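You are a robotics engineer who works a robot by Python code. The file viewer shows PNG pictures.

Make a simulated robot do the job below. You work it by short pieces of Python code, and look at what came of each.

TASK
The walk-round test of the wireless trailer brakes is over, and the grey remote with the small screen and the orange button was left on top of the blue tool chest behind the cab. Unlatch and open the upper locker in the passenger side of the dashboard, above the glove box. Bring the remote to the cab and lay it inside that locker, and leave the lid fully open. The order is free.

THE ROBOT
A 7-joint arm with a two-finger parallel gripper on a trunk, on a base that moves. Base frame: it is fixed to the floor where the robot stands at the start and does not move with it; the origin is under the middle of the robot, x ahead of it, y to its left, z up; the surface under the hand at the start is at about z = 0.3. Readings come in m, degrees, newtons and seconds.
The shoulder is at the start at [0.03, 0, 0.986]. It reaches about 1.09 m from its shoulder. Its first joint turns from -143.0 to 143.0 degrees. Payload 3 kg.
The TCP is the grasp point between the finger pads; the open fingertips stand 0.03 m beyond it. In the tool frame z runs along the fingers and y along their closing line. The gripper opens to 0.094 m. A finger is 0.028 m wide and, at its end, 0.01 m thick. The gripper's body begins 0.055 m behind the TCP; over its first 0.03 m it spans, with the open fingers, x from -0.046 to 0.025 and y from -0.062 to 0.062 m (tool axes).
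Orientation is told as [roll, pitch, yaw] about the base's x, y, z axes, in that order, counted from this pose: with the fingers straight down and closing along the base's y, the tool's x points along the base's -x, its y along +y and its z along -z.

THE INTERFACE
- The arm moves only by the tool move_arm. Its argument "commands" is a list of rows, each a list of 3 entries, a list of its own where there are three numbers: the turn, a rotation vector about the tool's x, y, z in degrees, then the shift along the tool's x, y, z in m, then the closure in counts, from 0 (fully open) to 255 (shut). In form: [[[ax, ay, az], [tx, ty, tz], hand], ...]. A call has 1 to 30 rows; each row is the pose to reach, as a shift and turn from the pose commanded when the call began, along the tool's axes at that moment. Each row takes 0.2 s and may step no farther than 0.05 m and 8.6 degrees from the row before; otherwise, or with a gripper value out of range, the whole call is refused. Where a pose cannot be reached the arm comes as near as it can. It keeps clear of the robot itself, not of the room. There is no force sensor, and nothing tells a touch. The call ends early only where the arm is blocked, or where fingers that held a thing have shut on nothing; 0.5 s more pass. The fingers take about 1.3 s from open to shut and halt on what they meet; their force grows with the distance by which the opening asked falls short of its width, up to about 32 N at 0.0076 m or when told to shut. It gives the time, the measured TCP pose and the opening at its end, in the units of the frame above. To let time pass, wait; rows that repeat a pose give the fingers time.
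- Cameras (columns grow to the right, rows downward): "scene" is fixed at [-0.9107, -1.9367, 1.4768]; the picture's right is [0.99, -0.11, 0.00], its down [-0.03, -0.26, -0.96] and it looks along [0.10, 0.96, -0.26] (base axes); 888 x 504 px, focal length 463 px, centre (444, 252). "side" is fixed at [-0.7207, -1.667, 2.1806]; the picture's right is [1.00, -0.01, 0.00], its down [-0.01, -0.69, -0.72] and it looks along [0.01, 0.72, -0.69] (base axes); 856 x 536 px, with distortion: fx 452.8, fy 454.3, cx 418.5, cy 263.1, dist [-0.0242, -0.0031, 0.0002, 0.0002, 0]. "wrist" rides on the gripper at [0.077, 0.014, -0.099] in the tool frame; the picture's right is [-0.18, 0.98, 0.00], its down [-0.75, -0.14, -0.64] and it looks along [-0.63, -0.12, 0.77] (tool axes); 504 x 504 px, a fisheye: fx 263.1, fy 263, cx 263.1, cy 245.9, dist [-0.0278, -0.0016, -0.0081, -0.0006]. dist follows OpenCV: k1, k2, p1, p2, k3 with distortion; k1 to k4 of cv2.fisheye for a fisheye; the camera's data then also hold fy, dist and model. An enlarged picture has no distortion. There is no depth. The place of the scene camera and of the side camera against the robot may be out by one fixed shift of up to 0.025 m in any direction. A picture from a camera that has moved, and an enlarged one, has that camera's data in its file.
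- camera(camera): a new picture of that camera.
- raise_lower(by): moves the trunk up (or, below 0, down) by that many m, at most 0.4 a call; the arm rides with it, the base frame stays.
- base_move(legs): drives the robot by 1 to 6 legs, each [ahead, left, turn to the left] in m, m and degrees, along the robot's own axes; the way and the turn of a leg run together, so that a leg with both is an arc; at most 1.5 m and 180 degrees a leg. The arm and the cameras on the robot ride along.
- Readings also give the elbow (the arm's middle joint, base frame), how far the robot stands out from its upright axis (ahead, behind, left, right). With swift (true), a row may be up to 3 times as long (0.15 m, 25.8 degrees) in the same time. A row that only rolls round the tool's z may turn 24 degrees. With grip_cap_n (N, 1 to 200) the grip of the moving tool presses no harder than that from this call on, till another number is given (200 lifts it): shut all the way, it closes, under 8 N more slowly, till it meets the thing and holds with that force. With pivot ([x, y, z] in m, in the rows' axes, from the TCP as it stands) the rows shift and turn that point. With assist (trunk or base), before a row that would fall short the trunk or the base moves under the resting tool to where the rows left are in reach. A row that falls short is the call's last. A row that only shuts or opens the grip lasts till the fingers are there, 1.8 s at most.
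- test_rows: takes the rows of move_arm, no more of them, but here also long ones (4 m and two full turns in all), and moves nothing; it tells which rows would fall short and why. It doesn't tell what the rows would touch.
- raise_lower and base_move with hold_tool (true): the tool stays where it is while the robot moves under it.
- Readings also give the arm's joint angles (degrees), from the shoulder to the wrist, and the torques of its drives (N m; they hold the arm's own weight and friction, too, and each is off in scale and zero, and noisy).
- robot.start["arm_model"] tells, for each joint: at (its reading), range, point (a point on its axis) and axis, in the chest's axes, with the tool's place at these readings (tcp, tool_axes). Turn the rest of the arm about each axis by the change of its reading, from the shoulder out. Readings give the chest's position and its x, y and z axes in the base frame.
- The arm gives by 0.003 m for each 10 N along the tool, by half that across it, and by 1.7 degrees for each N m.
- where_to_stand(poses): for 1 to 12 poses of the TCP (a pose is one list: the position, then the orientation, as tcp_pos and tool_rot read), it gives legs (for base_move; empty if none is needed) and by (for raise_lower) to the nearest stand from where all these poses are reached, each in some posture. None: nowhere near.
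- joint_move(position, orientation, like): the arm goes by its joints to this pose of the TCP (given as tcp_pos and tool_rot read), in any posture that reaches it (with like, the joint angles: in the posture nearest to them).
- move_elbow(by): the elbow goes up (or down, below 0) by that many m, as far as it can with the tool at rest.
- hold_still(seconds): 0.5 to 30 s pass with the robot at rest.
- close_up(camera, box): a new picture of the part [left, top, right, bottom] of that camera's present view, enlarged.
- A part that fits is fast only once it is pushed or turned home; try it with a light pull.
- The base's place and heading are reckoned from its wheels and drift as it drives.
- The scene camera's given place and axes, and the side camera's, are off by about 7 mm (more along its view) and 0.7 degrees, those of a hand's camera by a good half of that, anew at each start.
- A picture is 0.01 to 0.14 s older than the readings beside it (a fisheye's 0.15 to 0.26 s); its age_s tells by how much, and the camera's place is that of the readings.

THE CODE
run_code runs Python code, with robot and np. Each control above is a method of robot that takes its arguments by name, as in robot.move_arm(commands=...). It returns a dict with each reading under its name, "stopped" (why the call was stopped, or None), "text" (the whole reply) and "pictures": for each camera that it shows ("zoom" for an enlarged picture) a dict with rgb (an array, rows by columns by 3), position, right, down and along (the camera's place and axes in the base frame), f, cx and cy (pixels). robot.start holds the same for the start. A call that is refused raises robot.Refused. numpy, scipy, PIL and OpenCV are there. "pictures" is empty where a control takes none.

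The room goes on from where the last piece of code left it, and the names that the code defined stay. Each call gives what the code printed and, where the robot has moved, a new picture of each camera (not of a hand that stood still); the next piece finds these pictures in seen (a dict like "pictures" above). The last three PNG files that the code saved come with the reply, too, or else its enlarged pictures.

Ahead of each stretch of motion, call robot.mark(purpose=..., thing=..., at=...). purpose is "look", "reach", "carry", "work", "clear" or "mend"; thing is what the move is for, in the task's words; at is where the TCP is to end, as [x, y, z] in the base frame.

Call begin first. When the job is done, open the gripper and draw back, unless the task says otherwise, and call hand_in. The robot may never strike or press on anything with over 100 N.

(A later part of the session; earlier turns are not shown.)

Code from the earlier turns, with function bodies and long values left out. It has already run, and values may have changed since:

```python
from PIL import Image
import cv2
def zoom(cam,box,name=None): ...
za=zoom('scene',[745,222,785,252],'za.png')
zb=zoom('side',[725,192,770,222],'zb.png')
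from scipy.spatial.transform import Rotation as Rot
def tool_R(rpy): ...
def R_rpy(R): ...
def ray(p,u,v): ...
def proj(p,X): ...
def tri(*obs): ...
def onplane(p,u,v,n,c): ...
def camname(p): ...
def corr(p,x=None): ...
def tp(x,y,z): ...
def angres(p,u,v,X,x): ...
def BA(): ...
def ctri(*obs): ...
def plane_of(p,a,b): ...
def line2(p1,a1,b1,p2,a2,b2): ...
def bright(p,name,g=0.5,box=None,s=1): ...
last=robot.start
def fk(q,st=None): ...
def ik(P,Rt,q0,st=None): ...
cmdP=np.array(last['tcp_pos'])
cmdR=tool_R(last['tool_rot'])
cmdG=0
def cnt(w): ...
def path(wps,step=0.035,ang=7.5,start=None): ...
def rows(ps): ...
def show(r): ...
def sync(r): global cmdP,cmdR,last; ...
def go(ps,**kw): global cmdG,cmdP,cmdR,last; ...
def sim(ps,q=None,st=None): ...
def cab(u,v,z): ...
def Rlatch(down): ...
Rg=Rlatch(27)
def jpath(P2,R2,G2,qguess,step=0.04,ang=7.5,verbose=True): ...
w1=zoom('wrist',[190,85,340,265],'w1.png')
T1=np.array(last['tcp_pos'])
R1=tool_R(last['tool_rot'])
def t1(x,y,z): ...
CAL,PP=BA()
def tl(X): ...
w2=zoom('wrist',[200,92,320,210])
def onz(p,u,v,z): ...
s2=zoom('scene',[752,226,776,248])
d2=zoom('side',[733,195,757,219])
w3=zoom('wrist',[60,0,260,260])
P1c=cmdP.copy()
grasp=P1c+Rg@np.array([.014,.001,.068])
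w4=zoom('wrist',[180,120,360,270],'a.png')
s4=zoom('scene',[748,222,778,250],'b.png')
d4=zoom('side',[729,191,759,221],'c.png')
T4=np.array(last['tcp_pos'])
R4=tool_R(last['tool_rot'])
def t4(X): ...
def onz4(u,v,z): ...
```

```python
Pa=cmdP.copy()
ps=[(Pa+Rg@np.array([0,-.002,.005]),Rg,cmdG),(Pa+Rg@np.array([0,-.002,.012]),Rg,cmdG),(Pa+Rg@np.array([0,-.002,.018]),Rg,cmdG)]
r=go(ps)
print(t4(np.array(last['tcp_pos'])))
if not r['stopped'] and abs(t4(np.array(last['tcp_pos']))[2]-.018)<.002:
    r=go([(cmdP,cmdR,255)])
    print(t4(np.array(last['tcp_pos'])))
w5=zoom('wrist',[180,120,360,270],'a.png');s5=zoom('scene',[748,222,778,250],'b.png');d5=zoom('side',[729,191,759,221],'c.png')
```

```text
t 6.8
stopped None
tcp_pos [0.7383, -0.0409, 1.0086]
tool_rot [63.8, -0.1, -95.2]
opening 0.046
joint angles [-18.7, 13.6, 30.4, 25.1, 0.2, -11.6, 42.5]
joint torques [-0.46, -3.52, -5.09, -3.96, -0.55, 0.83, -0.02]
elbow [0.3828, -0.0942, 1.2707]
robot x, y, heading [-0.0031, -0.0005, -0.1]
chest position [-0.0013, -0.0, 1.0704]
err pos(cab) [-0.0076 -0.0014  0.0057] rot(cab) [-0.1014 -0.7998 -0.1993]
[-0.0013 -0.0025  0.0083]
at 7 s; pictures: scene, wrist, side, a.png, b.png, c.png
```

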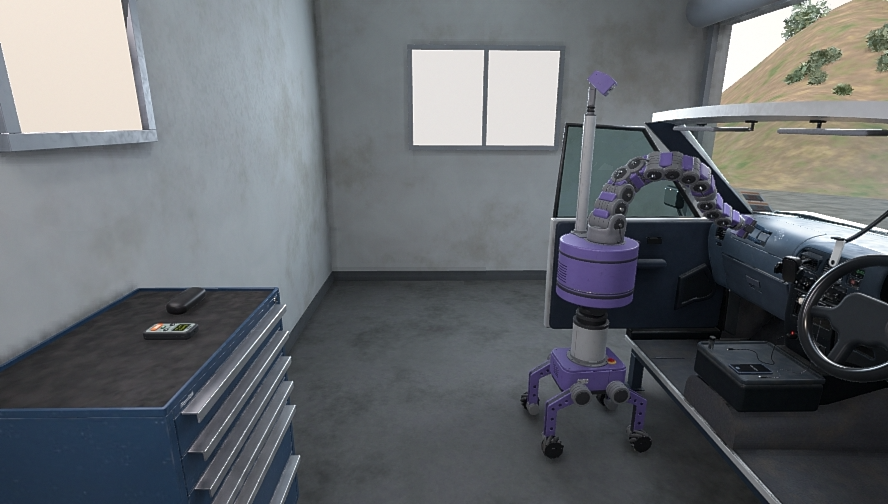

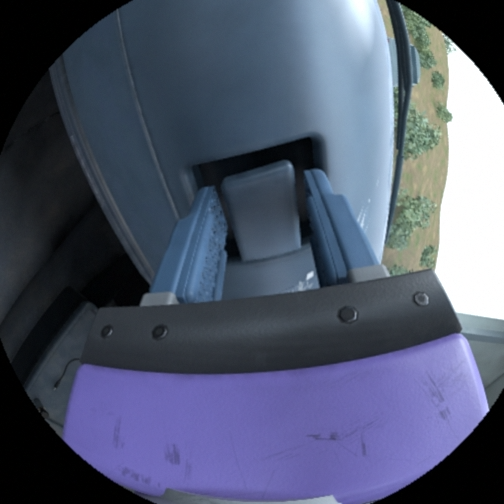

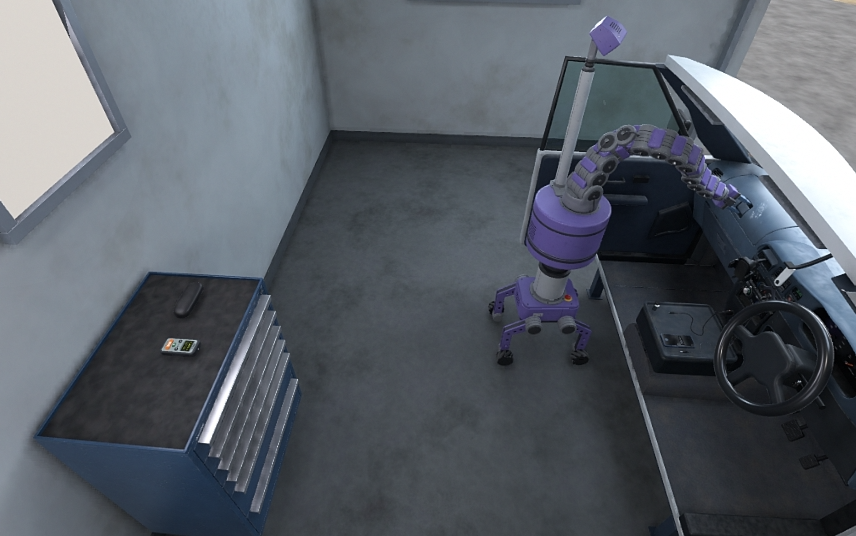

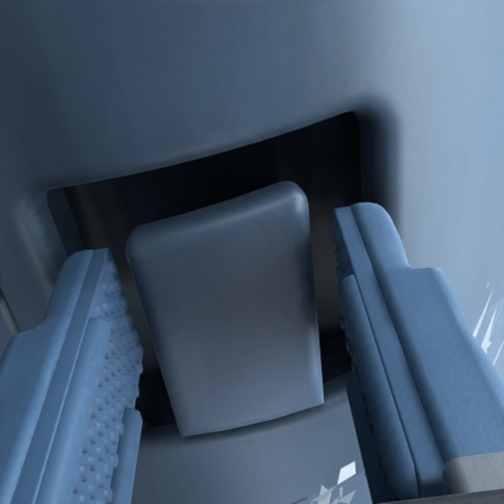

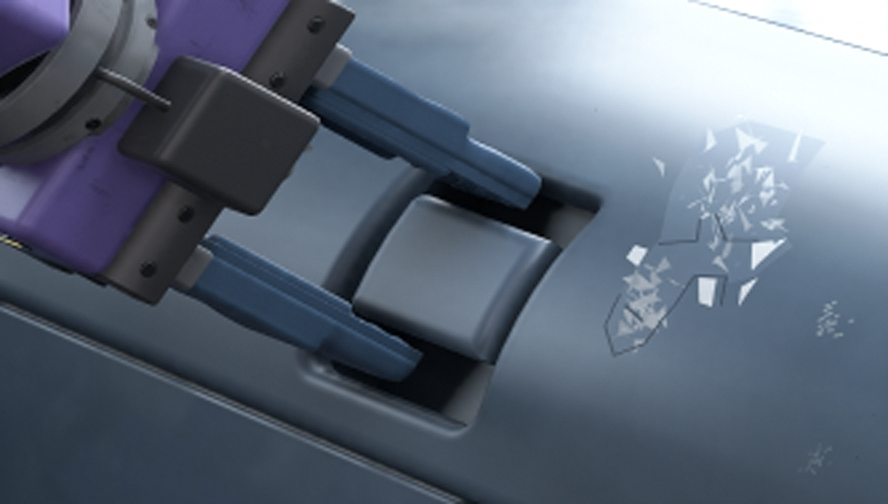

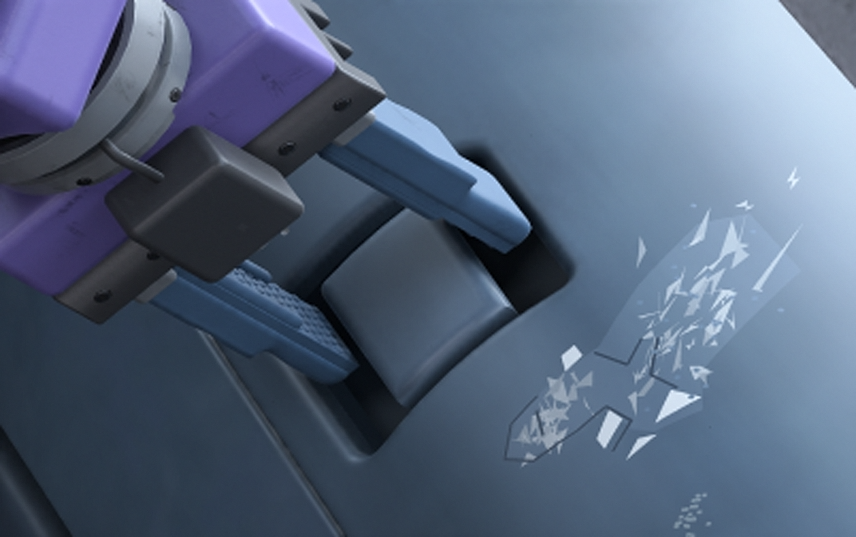

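```python
robot.mark(purpose='mend',thing='latch of the upper locker',at=(Pa+Rg@np.array([0,-.003,.016])).tolist())
g=cnt(.041)
ps=[(Pa+Rg@np.array([0,-.002,.006]),Rg,cmdG),(Pa+Rg@np.array([0,-.003,.006]),Rg,g),(Pa+Rg@np.array([0,-.003,.0065]),Rg,g),(Pa+Rg@np.array([0,-.003,.007]),Rg,g),(Pa+Rg@np.array([0,-.003,.010]),Rg,g),(Pa+Rg@np.array([0,-.003,.013]),Rg,g)]
r=go(ps)
print(t4(np.array(last['tcp_pos'])))
w5=zoom('wrist',[180,120,360,270],'a.png');s5=zoom('scene',[748,222,778,250],'b.png');d5=zoom('side',[729,191,759,221],'c.png')
```

```text
t 8.3
stopped None
tcp_pos [0.7367, -0.0405, 1.0069]
tool_rot [63.2, 0.1, -95.2]
opening 0.0414
joint angles [-18.2, 13.5, 30.1, 25.3, 1.1, -11.6, 42.0]
joint torques [0.1, -6.16, -3.49, 0.73, -0.32, 0.83, 0.04]
elbow [0.3816, -0.0924, 1.271]
robot x, y, heading [-0.0029, -0.0005, -0.1]
chest position [0.0014, -0.0006, 1.0707]
err pos(cab) [-0.0043 -0.0011  0.0026] rot(cab) [ 0.0997 -0.2002 -0.2002]
[-0.0011 -0.0048  0.0076]
at 8 s; pictures: scene, wrist, side, a.png, b.png, c.png
```

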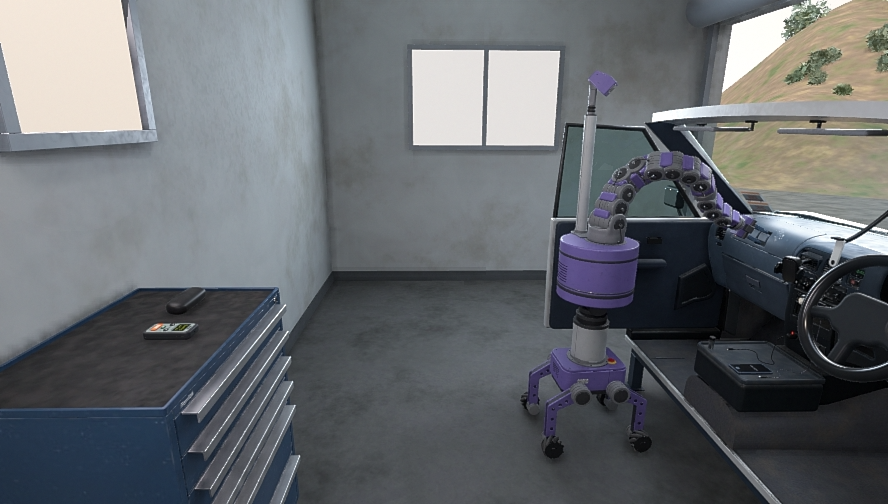

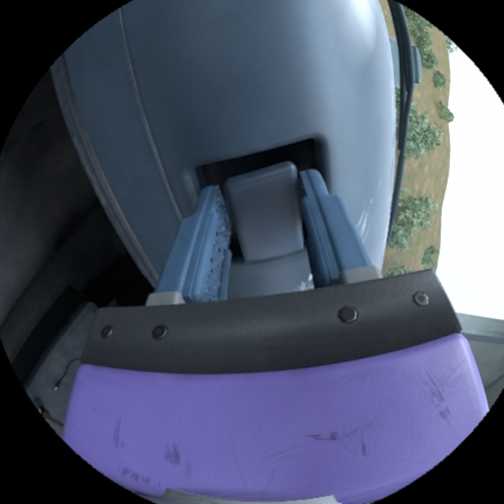

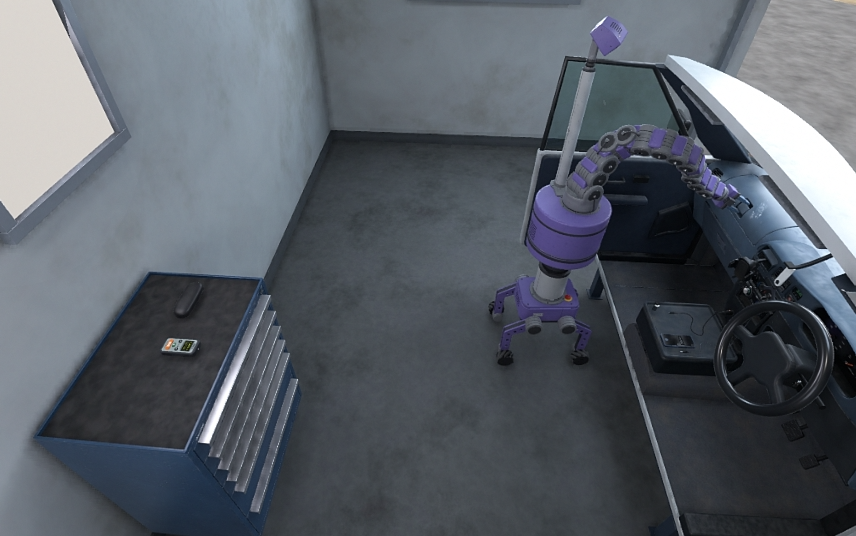

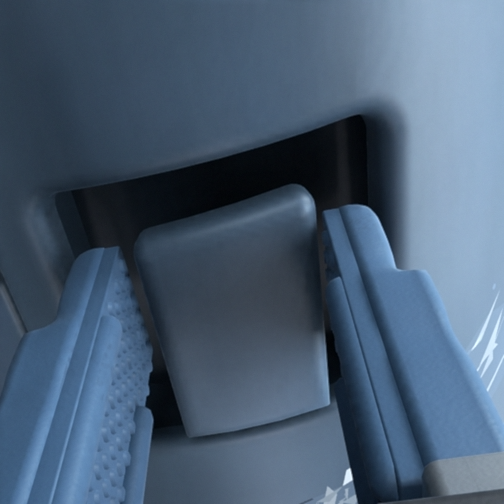

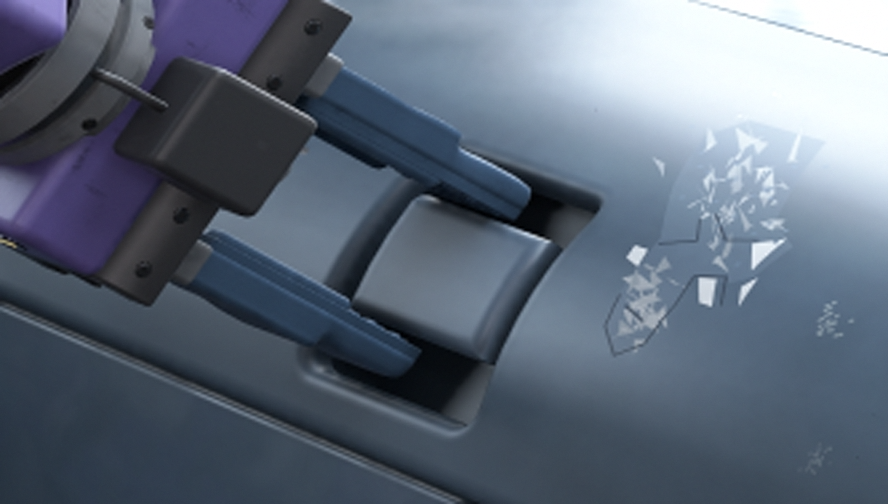

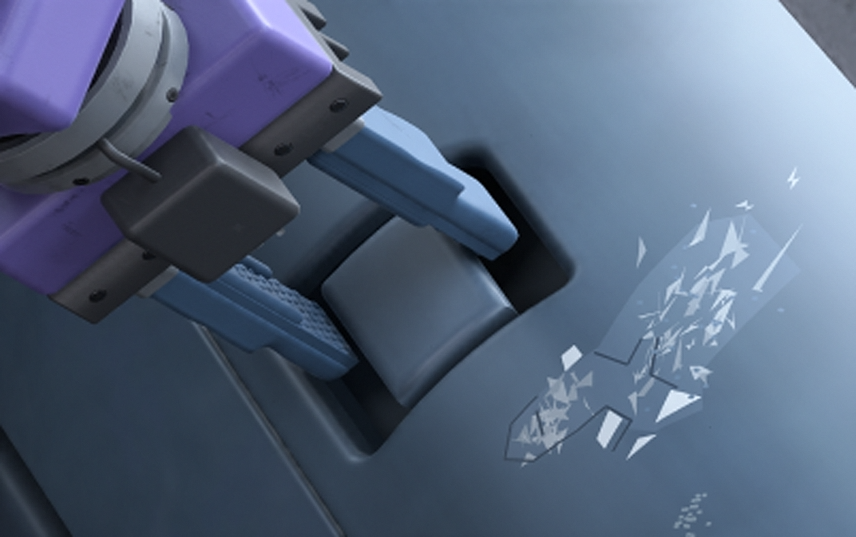

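```python
T5=np.array(last['tcp_pos']);R5=tool_R(last['tool_rot'])
w6=zoom('wrist',[185,155,255,225]);w7=zoom('wrist',[275,130,345,200])
Image.fromarray(np.hstack([(255*(p['rgb']/255.)**.5).astype(np.uint8) for p in (w6,w7)])).resize((1512,756),Image.LANCZOS).save('a.png')
bright(s5,'b.png',.5,(280,130,620,450),3);bright(d5,'c.png',.5,(250,130,590,470),3)
```

```text
at 8 s; pictures: a.png, b.png, c.png
```

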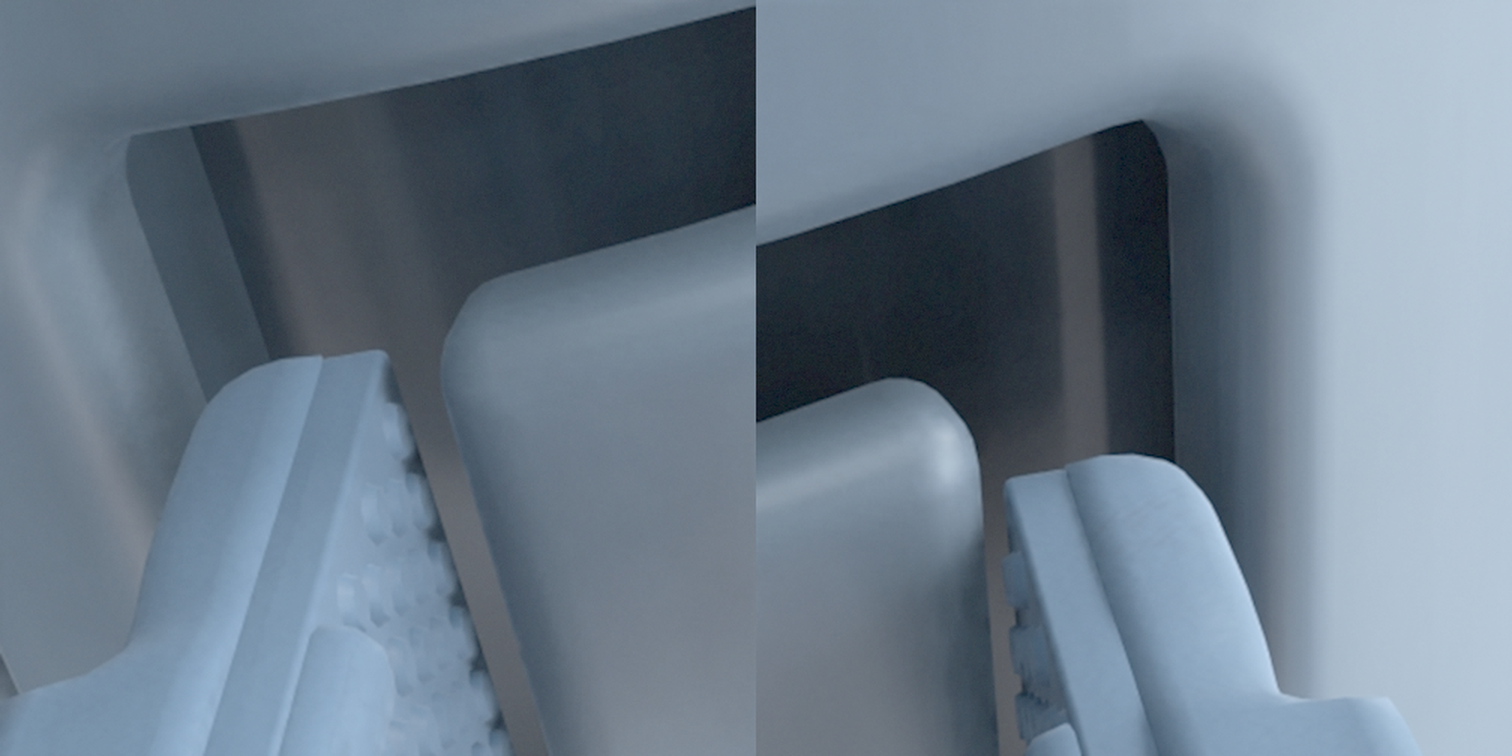

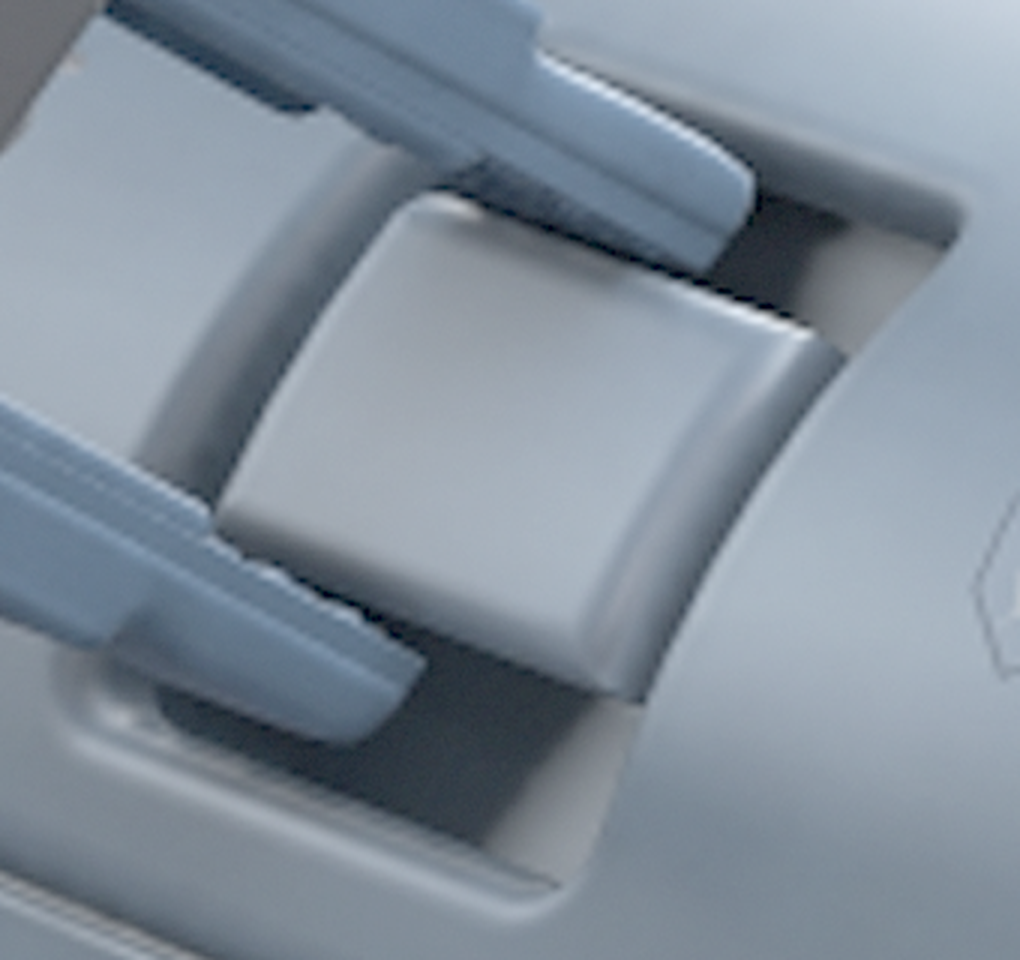

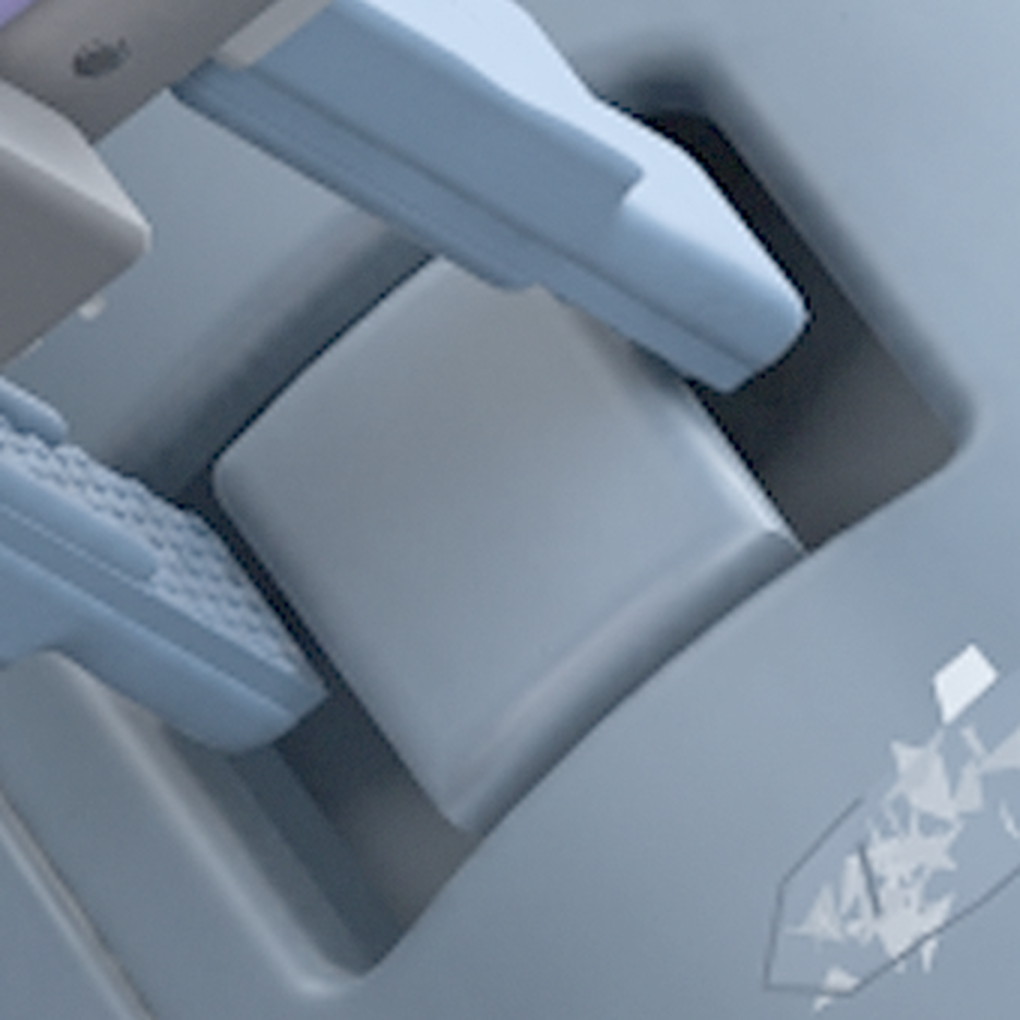

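```python
from PIL import ImageDraw
sb=lambda x,y:(s5,280+x/3,130+y/3)
dc=lambda x,y:(d5,250+x/3,130+y/3)
wa=lambda x,y:(w6,x/1.5,y/1.5) if x<756 else (w7,(x-756)/1.5,y/1.5)
def r2(o):
    a,d=ray(corr(o[0]),o[1],o[2]);a=R5.T@(a-T5);d=R5.T@d;return a[1:],d[1:]/np.linalg.norm(d[1:])
def x2(os):
    A=np.zeros((2,2));b=np.zeros(2)
    for o in os:
        a,d=r2(o);M=np.eye(2)-np.outer(d,d);A+=M;b+=M@a
    X=np.linalg.solve(A,b);return X*1000,[round(1000*float((X-r2(o)[0])[0]*r2(o)[1][1]-(X-r2(o)[0])[1]*r2(o)[1][0]),1) for o in os]
E=dict(up_in=[sb(850,215),dc(870,325),wa(1172,350)],up_crest=[sb(860,160),dc(890,305),wa(1310,350)],lo_in=[sb(450,838),dc(300,870),wa(170,300)],lo_2=[dc(345,840),wa(232,250)],lo_crest=[sb(400,865),dc(240,890),wa(60,380)],
pad_top=[sb(740,300),dc(750,475),wa(985,560)],pad_bot=[sb(520,662),dc(390,740),wa(490,560)],tipU=[sb(708,272),dc(728,392),wa(1005,480)],tipL=[sb(426,660),dc(328,692),wa(386,352)])
for n,o in E.items(): print(n,x2(o),x2(o[:2])[0])
def t5(X): return R5.T@(X-T5)*1000
for n,o in dict(ribT=[sb(808,332),dc(778,528)],ribTend=[sb(846,358),dc(808,550)],ribB=[sb(595,685),dc(447,812)],ribBend=[sb(643,705),dc(478,833)]).items():
    X,e=ctri(*o);print(n,t5(X),e)
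print('sticker',[t5(X) for X in PP[12:15]])
# right rim silhouette profile
for x0 in (-.046,-.05):
    print(x0,[np.round(t5(onplane(corr(o[0]),o[1],o[2],R5[:,0],R5[:,0]@T5+x0))[1:],1).tolist() for o in [sb(965,235),sb(846,360),sb(775,465),sb(705,575),sb(645,705),sb(595,860)]])
    print(x0,[np.round(t5(onplane(corr(o[0]),o[1],o[2],R5[:,0],R5[:,0]@T5+x0))[1:],1).tolist() for o in [dc(955,458),dc(808,552),dc(690,635),dc(580,730),dc(478,835),dc(375,970)]])
```

```text
up_in (array([35.3377, 40.5836]), [-0.8, -0.0, 0.8]) [35.8374 38.7667]
up_crest (array([40.1188, 30.9228]), [0.4, -0.0, -0.4]) [39.8722 32.0527]
lo_in (array([-32.0375,  34.7359]), [0.2, -1.1, 1.0]) [-31.7944  37.8982]
lo_2 (array([ -8.3601, -28.1023]), [0.0, -0.0]) [ -8.3601 -28.1023]
lo_crest (array([-36.528 ,  28.4667]), [0.5, -2.0, 1.6]) [-36.2171  34.7146]
pad_top (array([22.4915, 27.6555]), [-0.7, -0.2, 0.9]) [23.022 26.548]
pad_bot (array([-16.0181,  23.9675]), [-0.1, -1.2, 1.3]) [-15.5659  26.8319]
tipU (array([24.4428, 31.0912]), [-0.8, -0.2, 1.1]) [25.059  29.6666]
tipL (array([-18.5223,  26.0566]), [-0.0, -1.2, 1.3]) [-18.0908  29.1295]
ribT [-36.0505  22.1918  26.1256] [0.0001, 0.0001]
ribTend [-35.8549  21.8238  31.0751] [0.0001, 0.0001]
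ribB [-39.306  -15.2215  26.7543] [0.0001, 0.0001]
ribBend [-40.5547 -15.011   30.696 ] [0.0004, 0.0004]
sticker [array([-64.044 ,  26.6291,  28.8019]), array([-95.1608,  23.2886,  27.8752]), array([-82.5866,  -1.9593,  26.7475])]
-0.046 [[35.2, 25.7], [20.3, 23.2], [9.1, 23.5], [-2.5, 24.3], [-15.3, 27.1], [-29.7, 32.3]]
-0.046 [[38.5, 22.9], [24.3, 21.2], [12.3, 20.6], [-0.5, 21.8], [-13.8, 24.8], [-29.7, 31.0]]
-0.05 [[34.6, 22.5], [19.8, 20.0], [8.6, 20.4], [-3.0, 21.2], [-15.7, 24.0], [-30.1, 29.2]]
-0.05 [[39.5, 18.9], [25.3, 17.1], [13.3, 16.5], [0.6, 17.8], [-12.6, 20.8], [-28.5, 27.0]]
at 8 s; pictures: none, as the robot has not moved
```

```python
robot.mark(purpose='reach',thing='latch of the upper locker',at=(Pa+Rg@np.array([0,-.002,.0085])).tolist())
Pq=Pa+Rg@np.array([0,-.002,.0085])
r=go([(Pq,Rg,cmdG),(Pq,Rg,255)])
print(t4(np.array(last['tcp_pos'])))
def look():
    return zoom('wrist',[180,120,360,270],'a.png'),zoom('scene',[748,222,778,250],'b.png'),zoom('side',[729,191,759,221],'c.png')
L6=look()
```

```text
t 9.0
stopped None
tcp_pos [0.7379, -0.0406, 1.0091]
tool_rot [63.5, 0.3, -95.4]
opening 0.0386
joint angles [-18.1, 13.3, 30.2, 25.4, 0.9, -11.8, 41.9]
joint torques [0.59, -7.9, -2.94, 3.52, -0.05, 1.1, 0.03]
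elbow [0.3764, -0.0935, 1.2694]
robot x, y, heading [-0.0028, -0.0005, -0.1]
chest position [0.0025, 0.0003, 1.0704]
err pos(cab) [ 0.0004 -0.0011  0.0019] rot(cab) [ 0.2983 -0.501  -0.4013]
[-0.0011 -0.0023  0.0077]
at 9 s; pictures: scene, wrist, side, a.png, b.png, c.png
```

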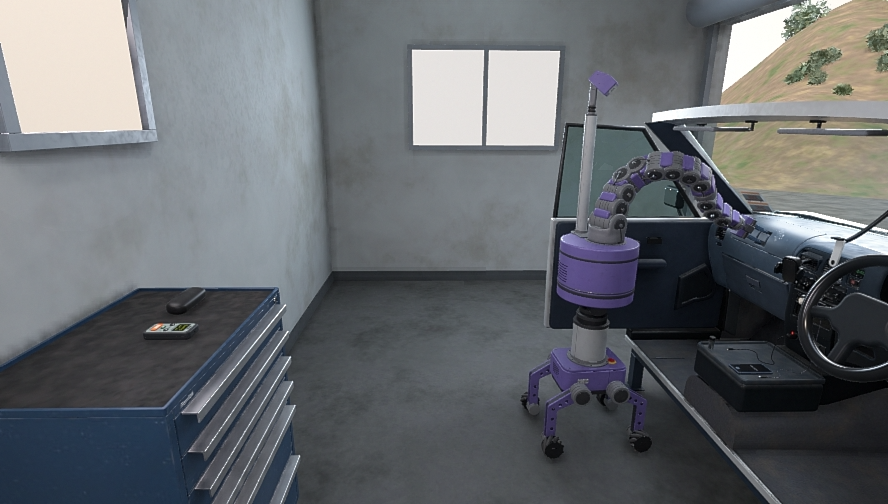

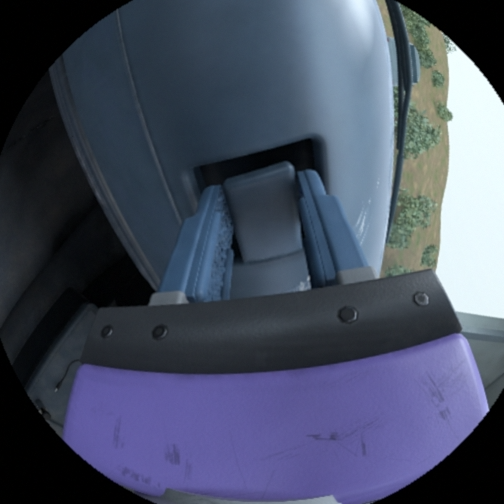

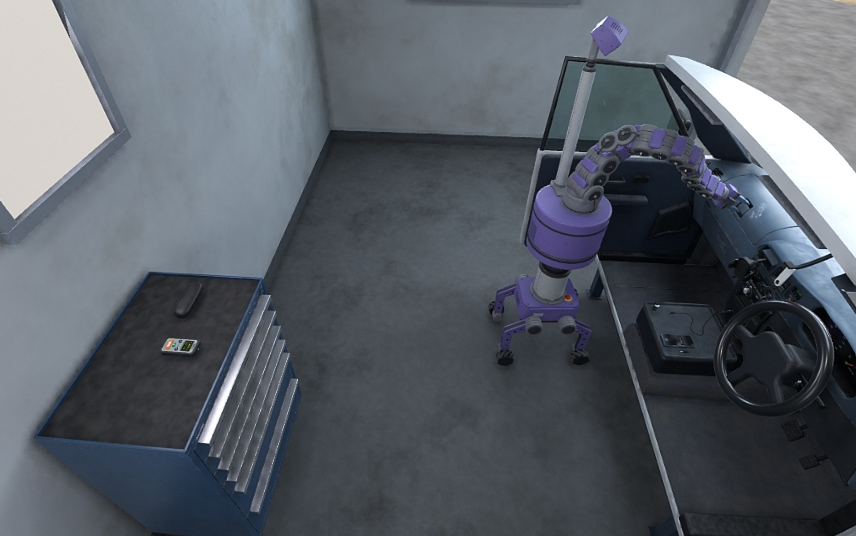

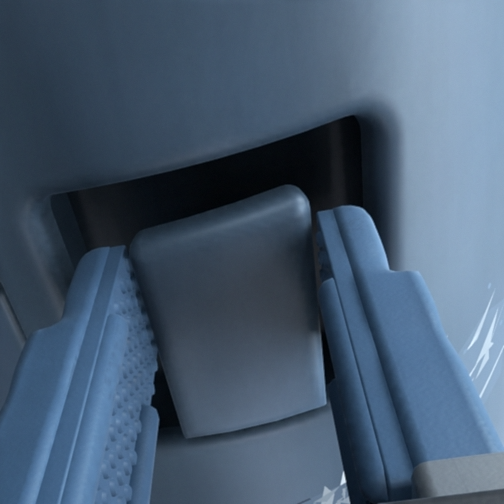

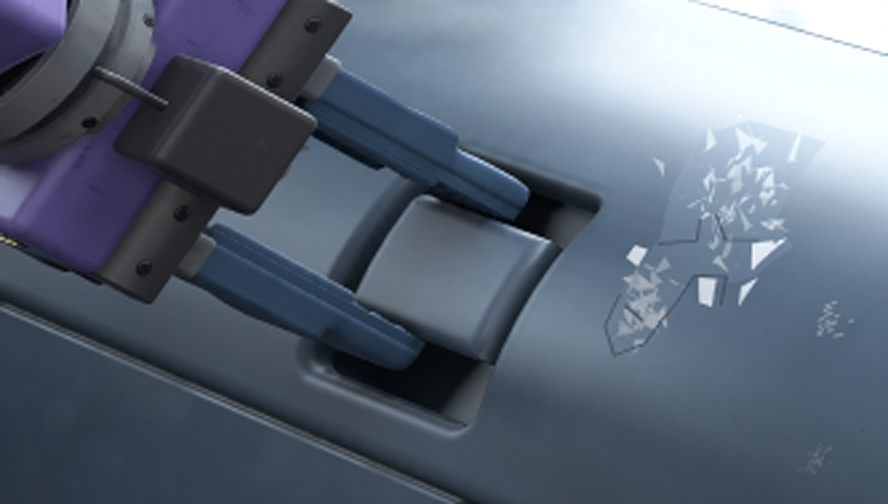

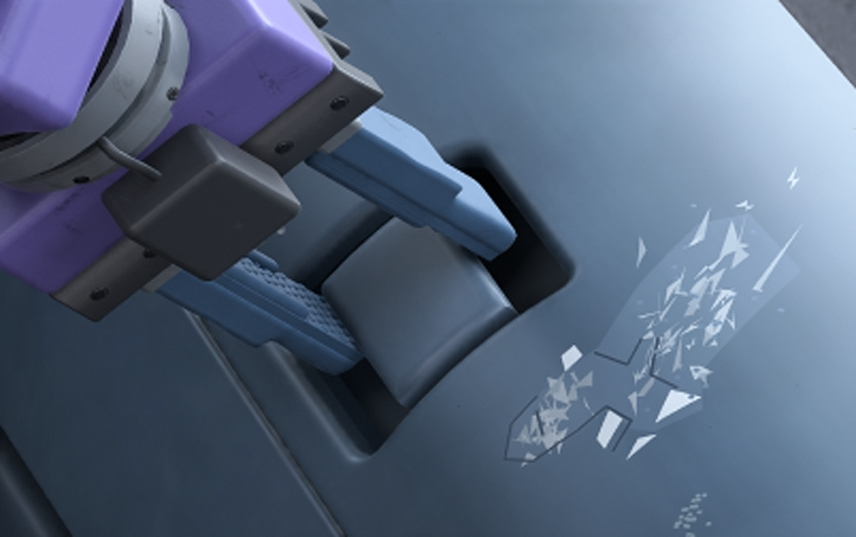

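```python
piv=Pq+Rg@np.array([-.036,0,.030])
def padpose(th):
    Rr=Rot.from_rotvec(Rg[:,1]*np.radians(th)).as_matrix()
    return piv+Rr@(Pq-piv),Rr@Rg,255
robot.mark(purpose='work',thing='latch of the upper locker',at=padpose(9)[0].tolist())
r=go([padpose(a) for a in (3,6,9)])
L7=look()
```

```text
t 9.9
stopped None
tcp_pos [0.7373, -0.0433, 1.0104]
tool_rot [63.2, 4.5, -88.3]
opening 0.0385
joint angles [-15.1, 13.2, 31.9, 24.8, -16.3, -8.3, 53.1]
joint torques [2.51, -4.9, -2.27, 12.49, -0.03, 6.62, -0.57]
elbow [0.3693, -0.1262, 1.2673]
robot x, y, heading [-0.0027, -0.0005, -0.1]
chest position [0.0039, -0.0009, 1.0704]
err pos(cab) [0.0047 0.0013 0.0008] rot(cab) [ 0.4129  0.1399 -1.3262]
at 10 s; pictures: scene, wrist, side, a.png, b.png, c.png
```

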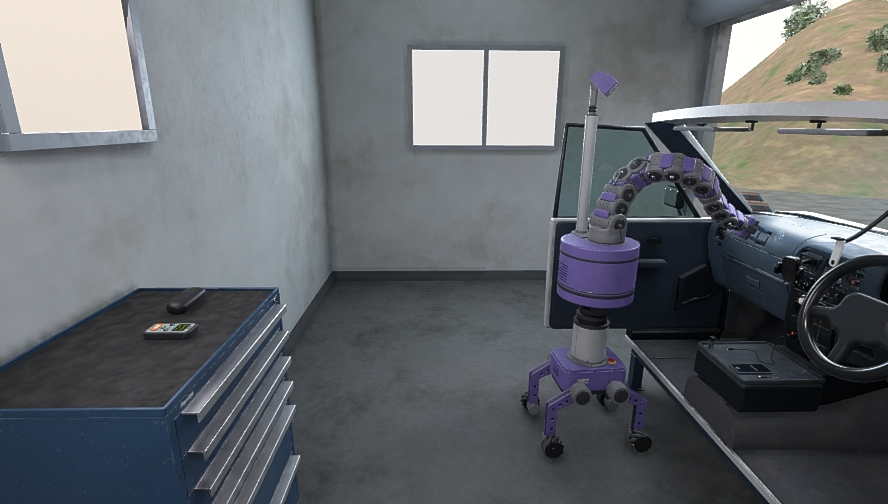

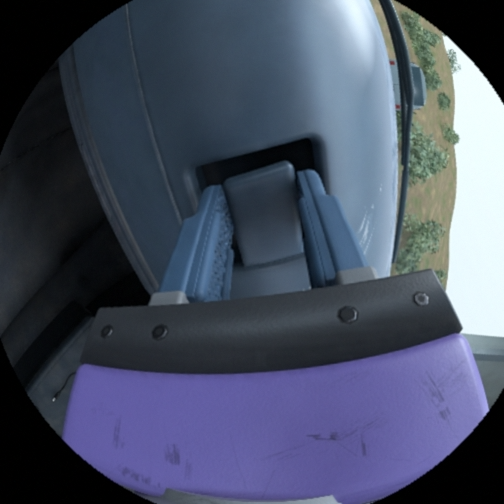

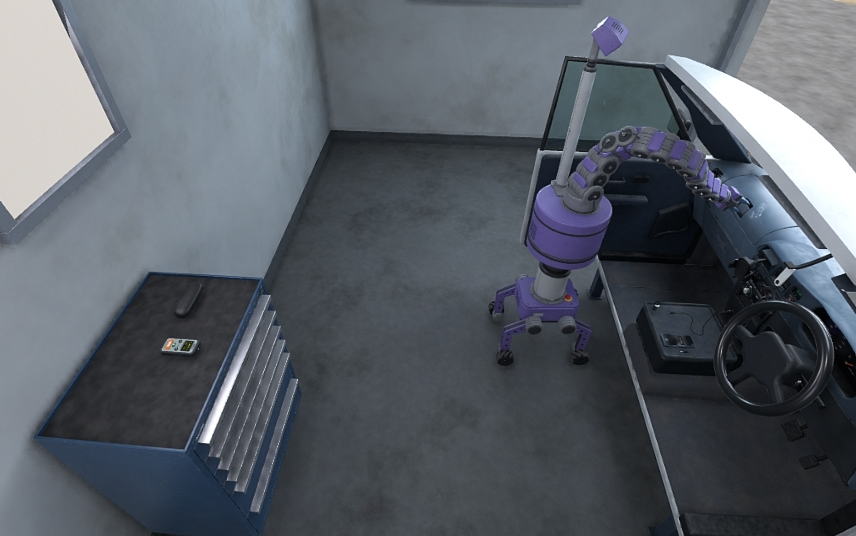

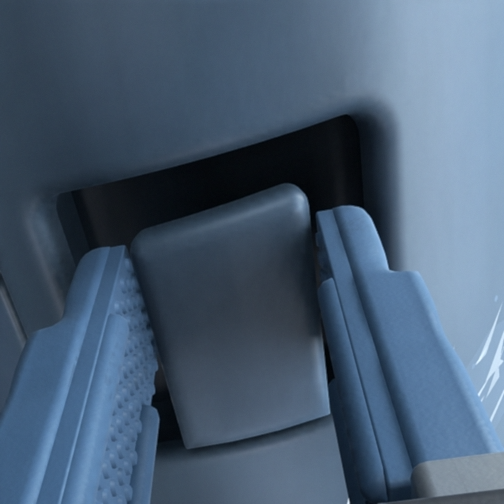

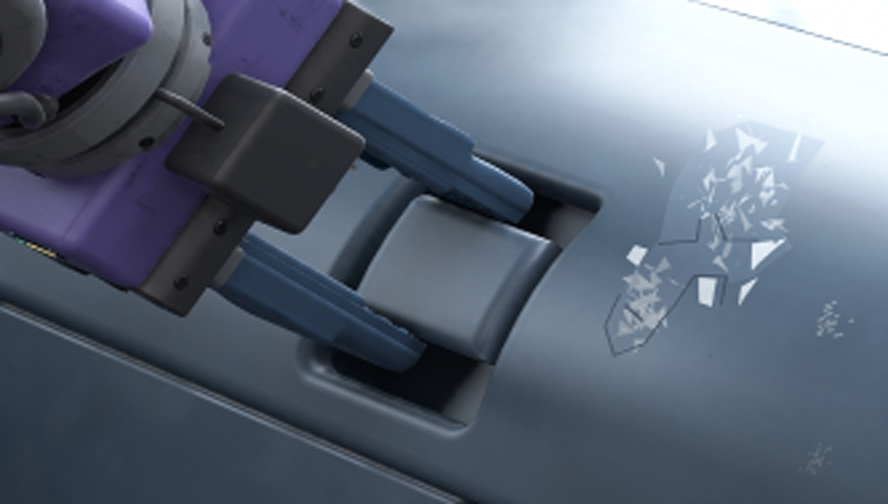

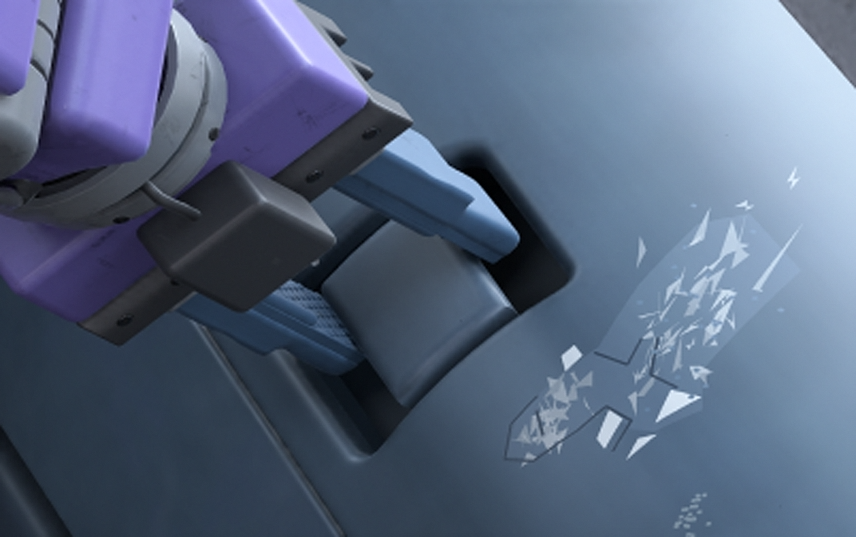

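```python
def gain(p,name,hi=70,box=None,s=2):
    a=np.clip(p['rgb'].astype(float)/hi,0,1)**.8*255
    a=cv2.GaussianBlur(a,(0,0),1.0).astype(np.uint8)
    im=Image.fromarray(a)
    if box: im=im.crop(box)
    im.resize((int(im.width*s),int(im.height*s)),Image.LANCZOS).save(name)
gain(zb,'a.png',80,(190,110,550,470),2.5)
gain(za,'b.png',80,(250,100,610,440),2.5)
w8=zoom('wrist',[190,125,330,215]);gain(w8,'c.png',60,(0,80,504,420),2.5)
```

```text
at 10 s; pictures: a.png, b.png, c.png
```

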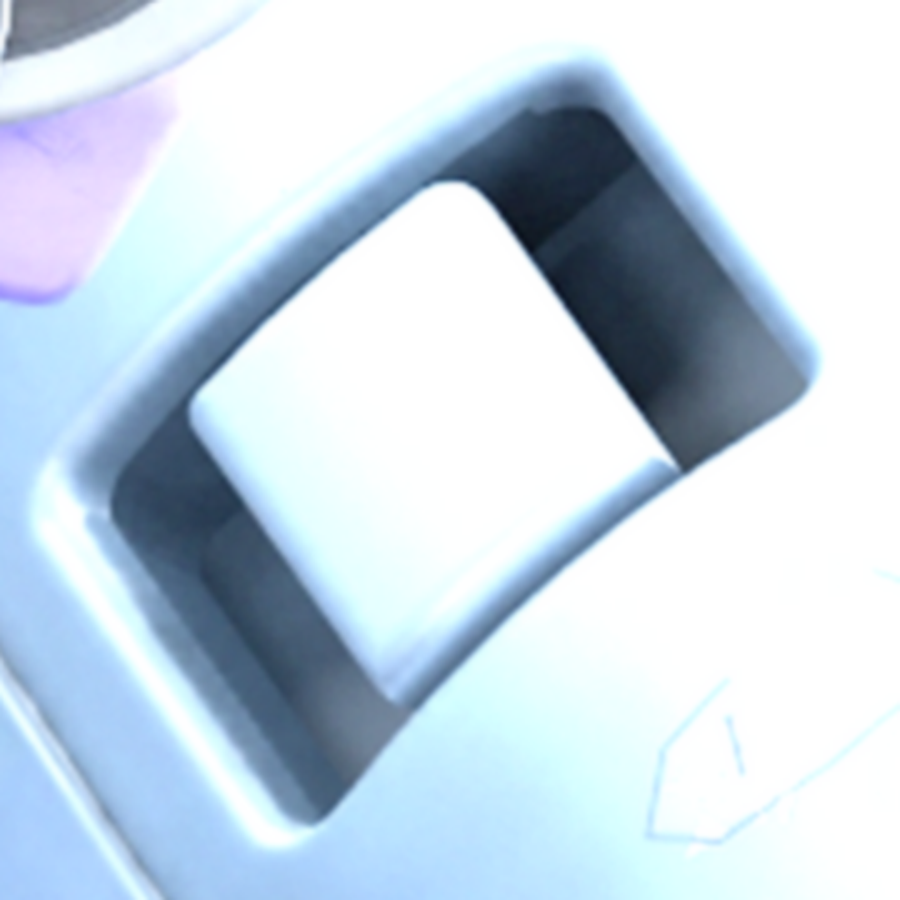

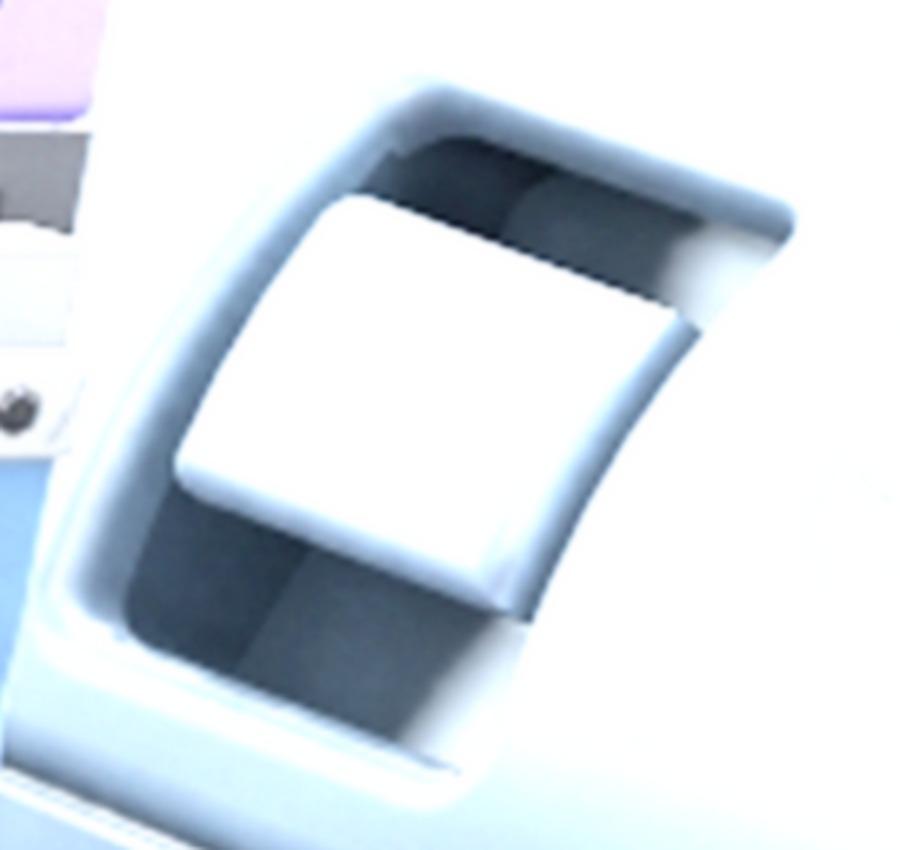

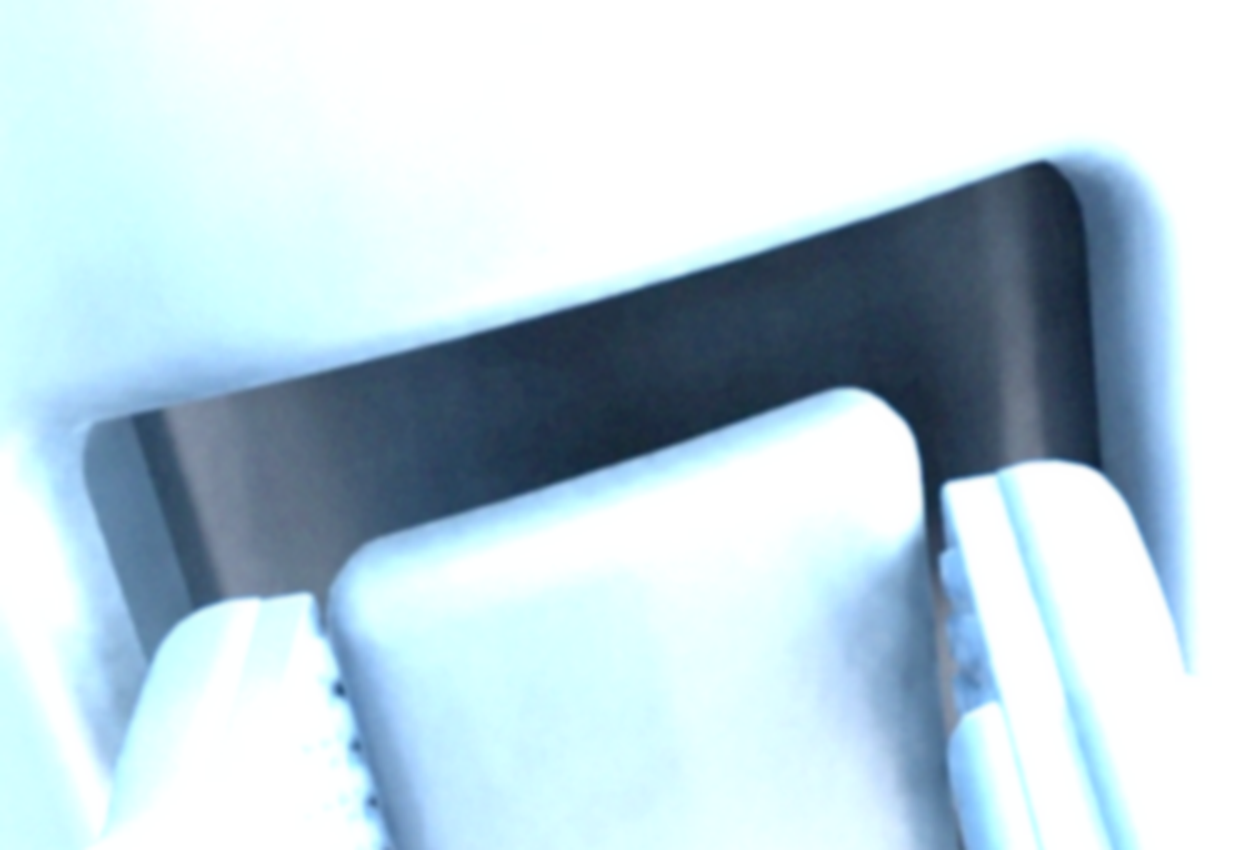

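```python
tip0=Pq+Rg@np.array([0,0,.028])
def tippose(d,rx=0,ry=0,g=255):
    Rm=Rg@Rot.from_rotvec([rx,ry,0],degrees=True).as_matrix()
    return tip0+Rg@np.array(d)-Rm@np.array([0,0,.028]),Rm,g
ps=[tippose([.001,.001,-.003],1,5),tippose([.002,.002,-.002],2,1),tippose([.0025,.0025,-.0015],3,-3)]
robot.mark(purpose='work',thing='latch of the upper locker',at=ps[-1][0].tolist())
r=go(ps)
L8=look()
```

```text
t 11.2
stopped None
tcp_pos [0.7368, -0.0399, 1.0119]
tool_rot [60.1, -0.9, -98.1]
opening 0.0382
joint angles [-12.9, 13.8, 19.7, 26.1, 14.8, -11.6, 48.5]
joint torques [-2.81, -14.1, -4.68, 3.82, -1.1, 2.47, -0.26]
elbow [0.3956, -0.0625, 1.3067]
robot x, y, heading [-0.003, -0.0005, -0.1]
chest position [0.0019, 0.0, 1.07]
err pos(cab) [-0.0013 -0.0045  0.0005] rot(cab) [ 0.5268 -0.0942 -0.4619]
at 11 s; pictures: scene, wrist, side, a.png, b.png, c.png
```

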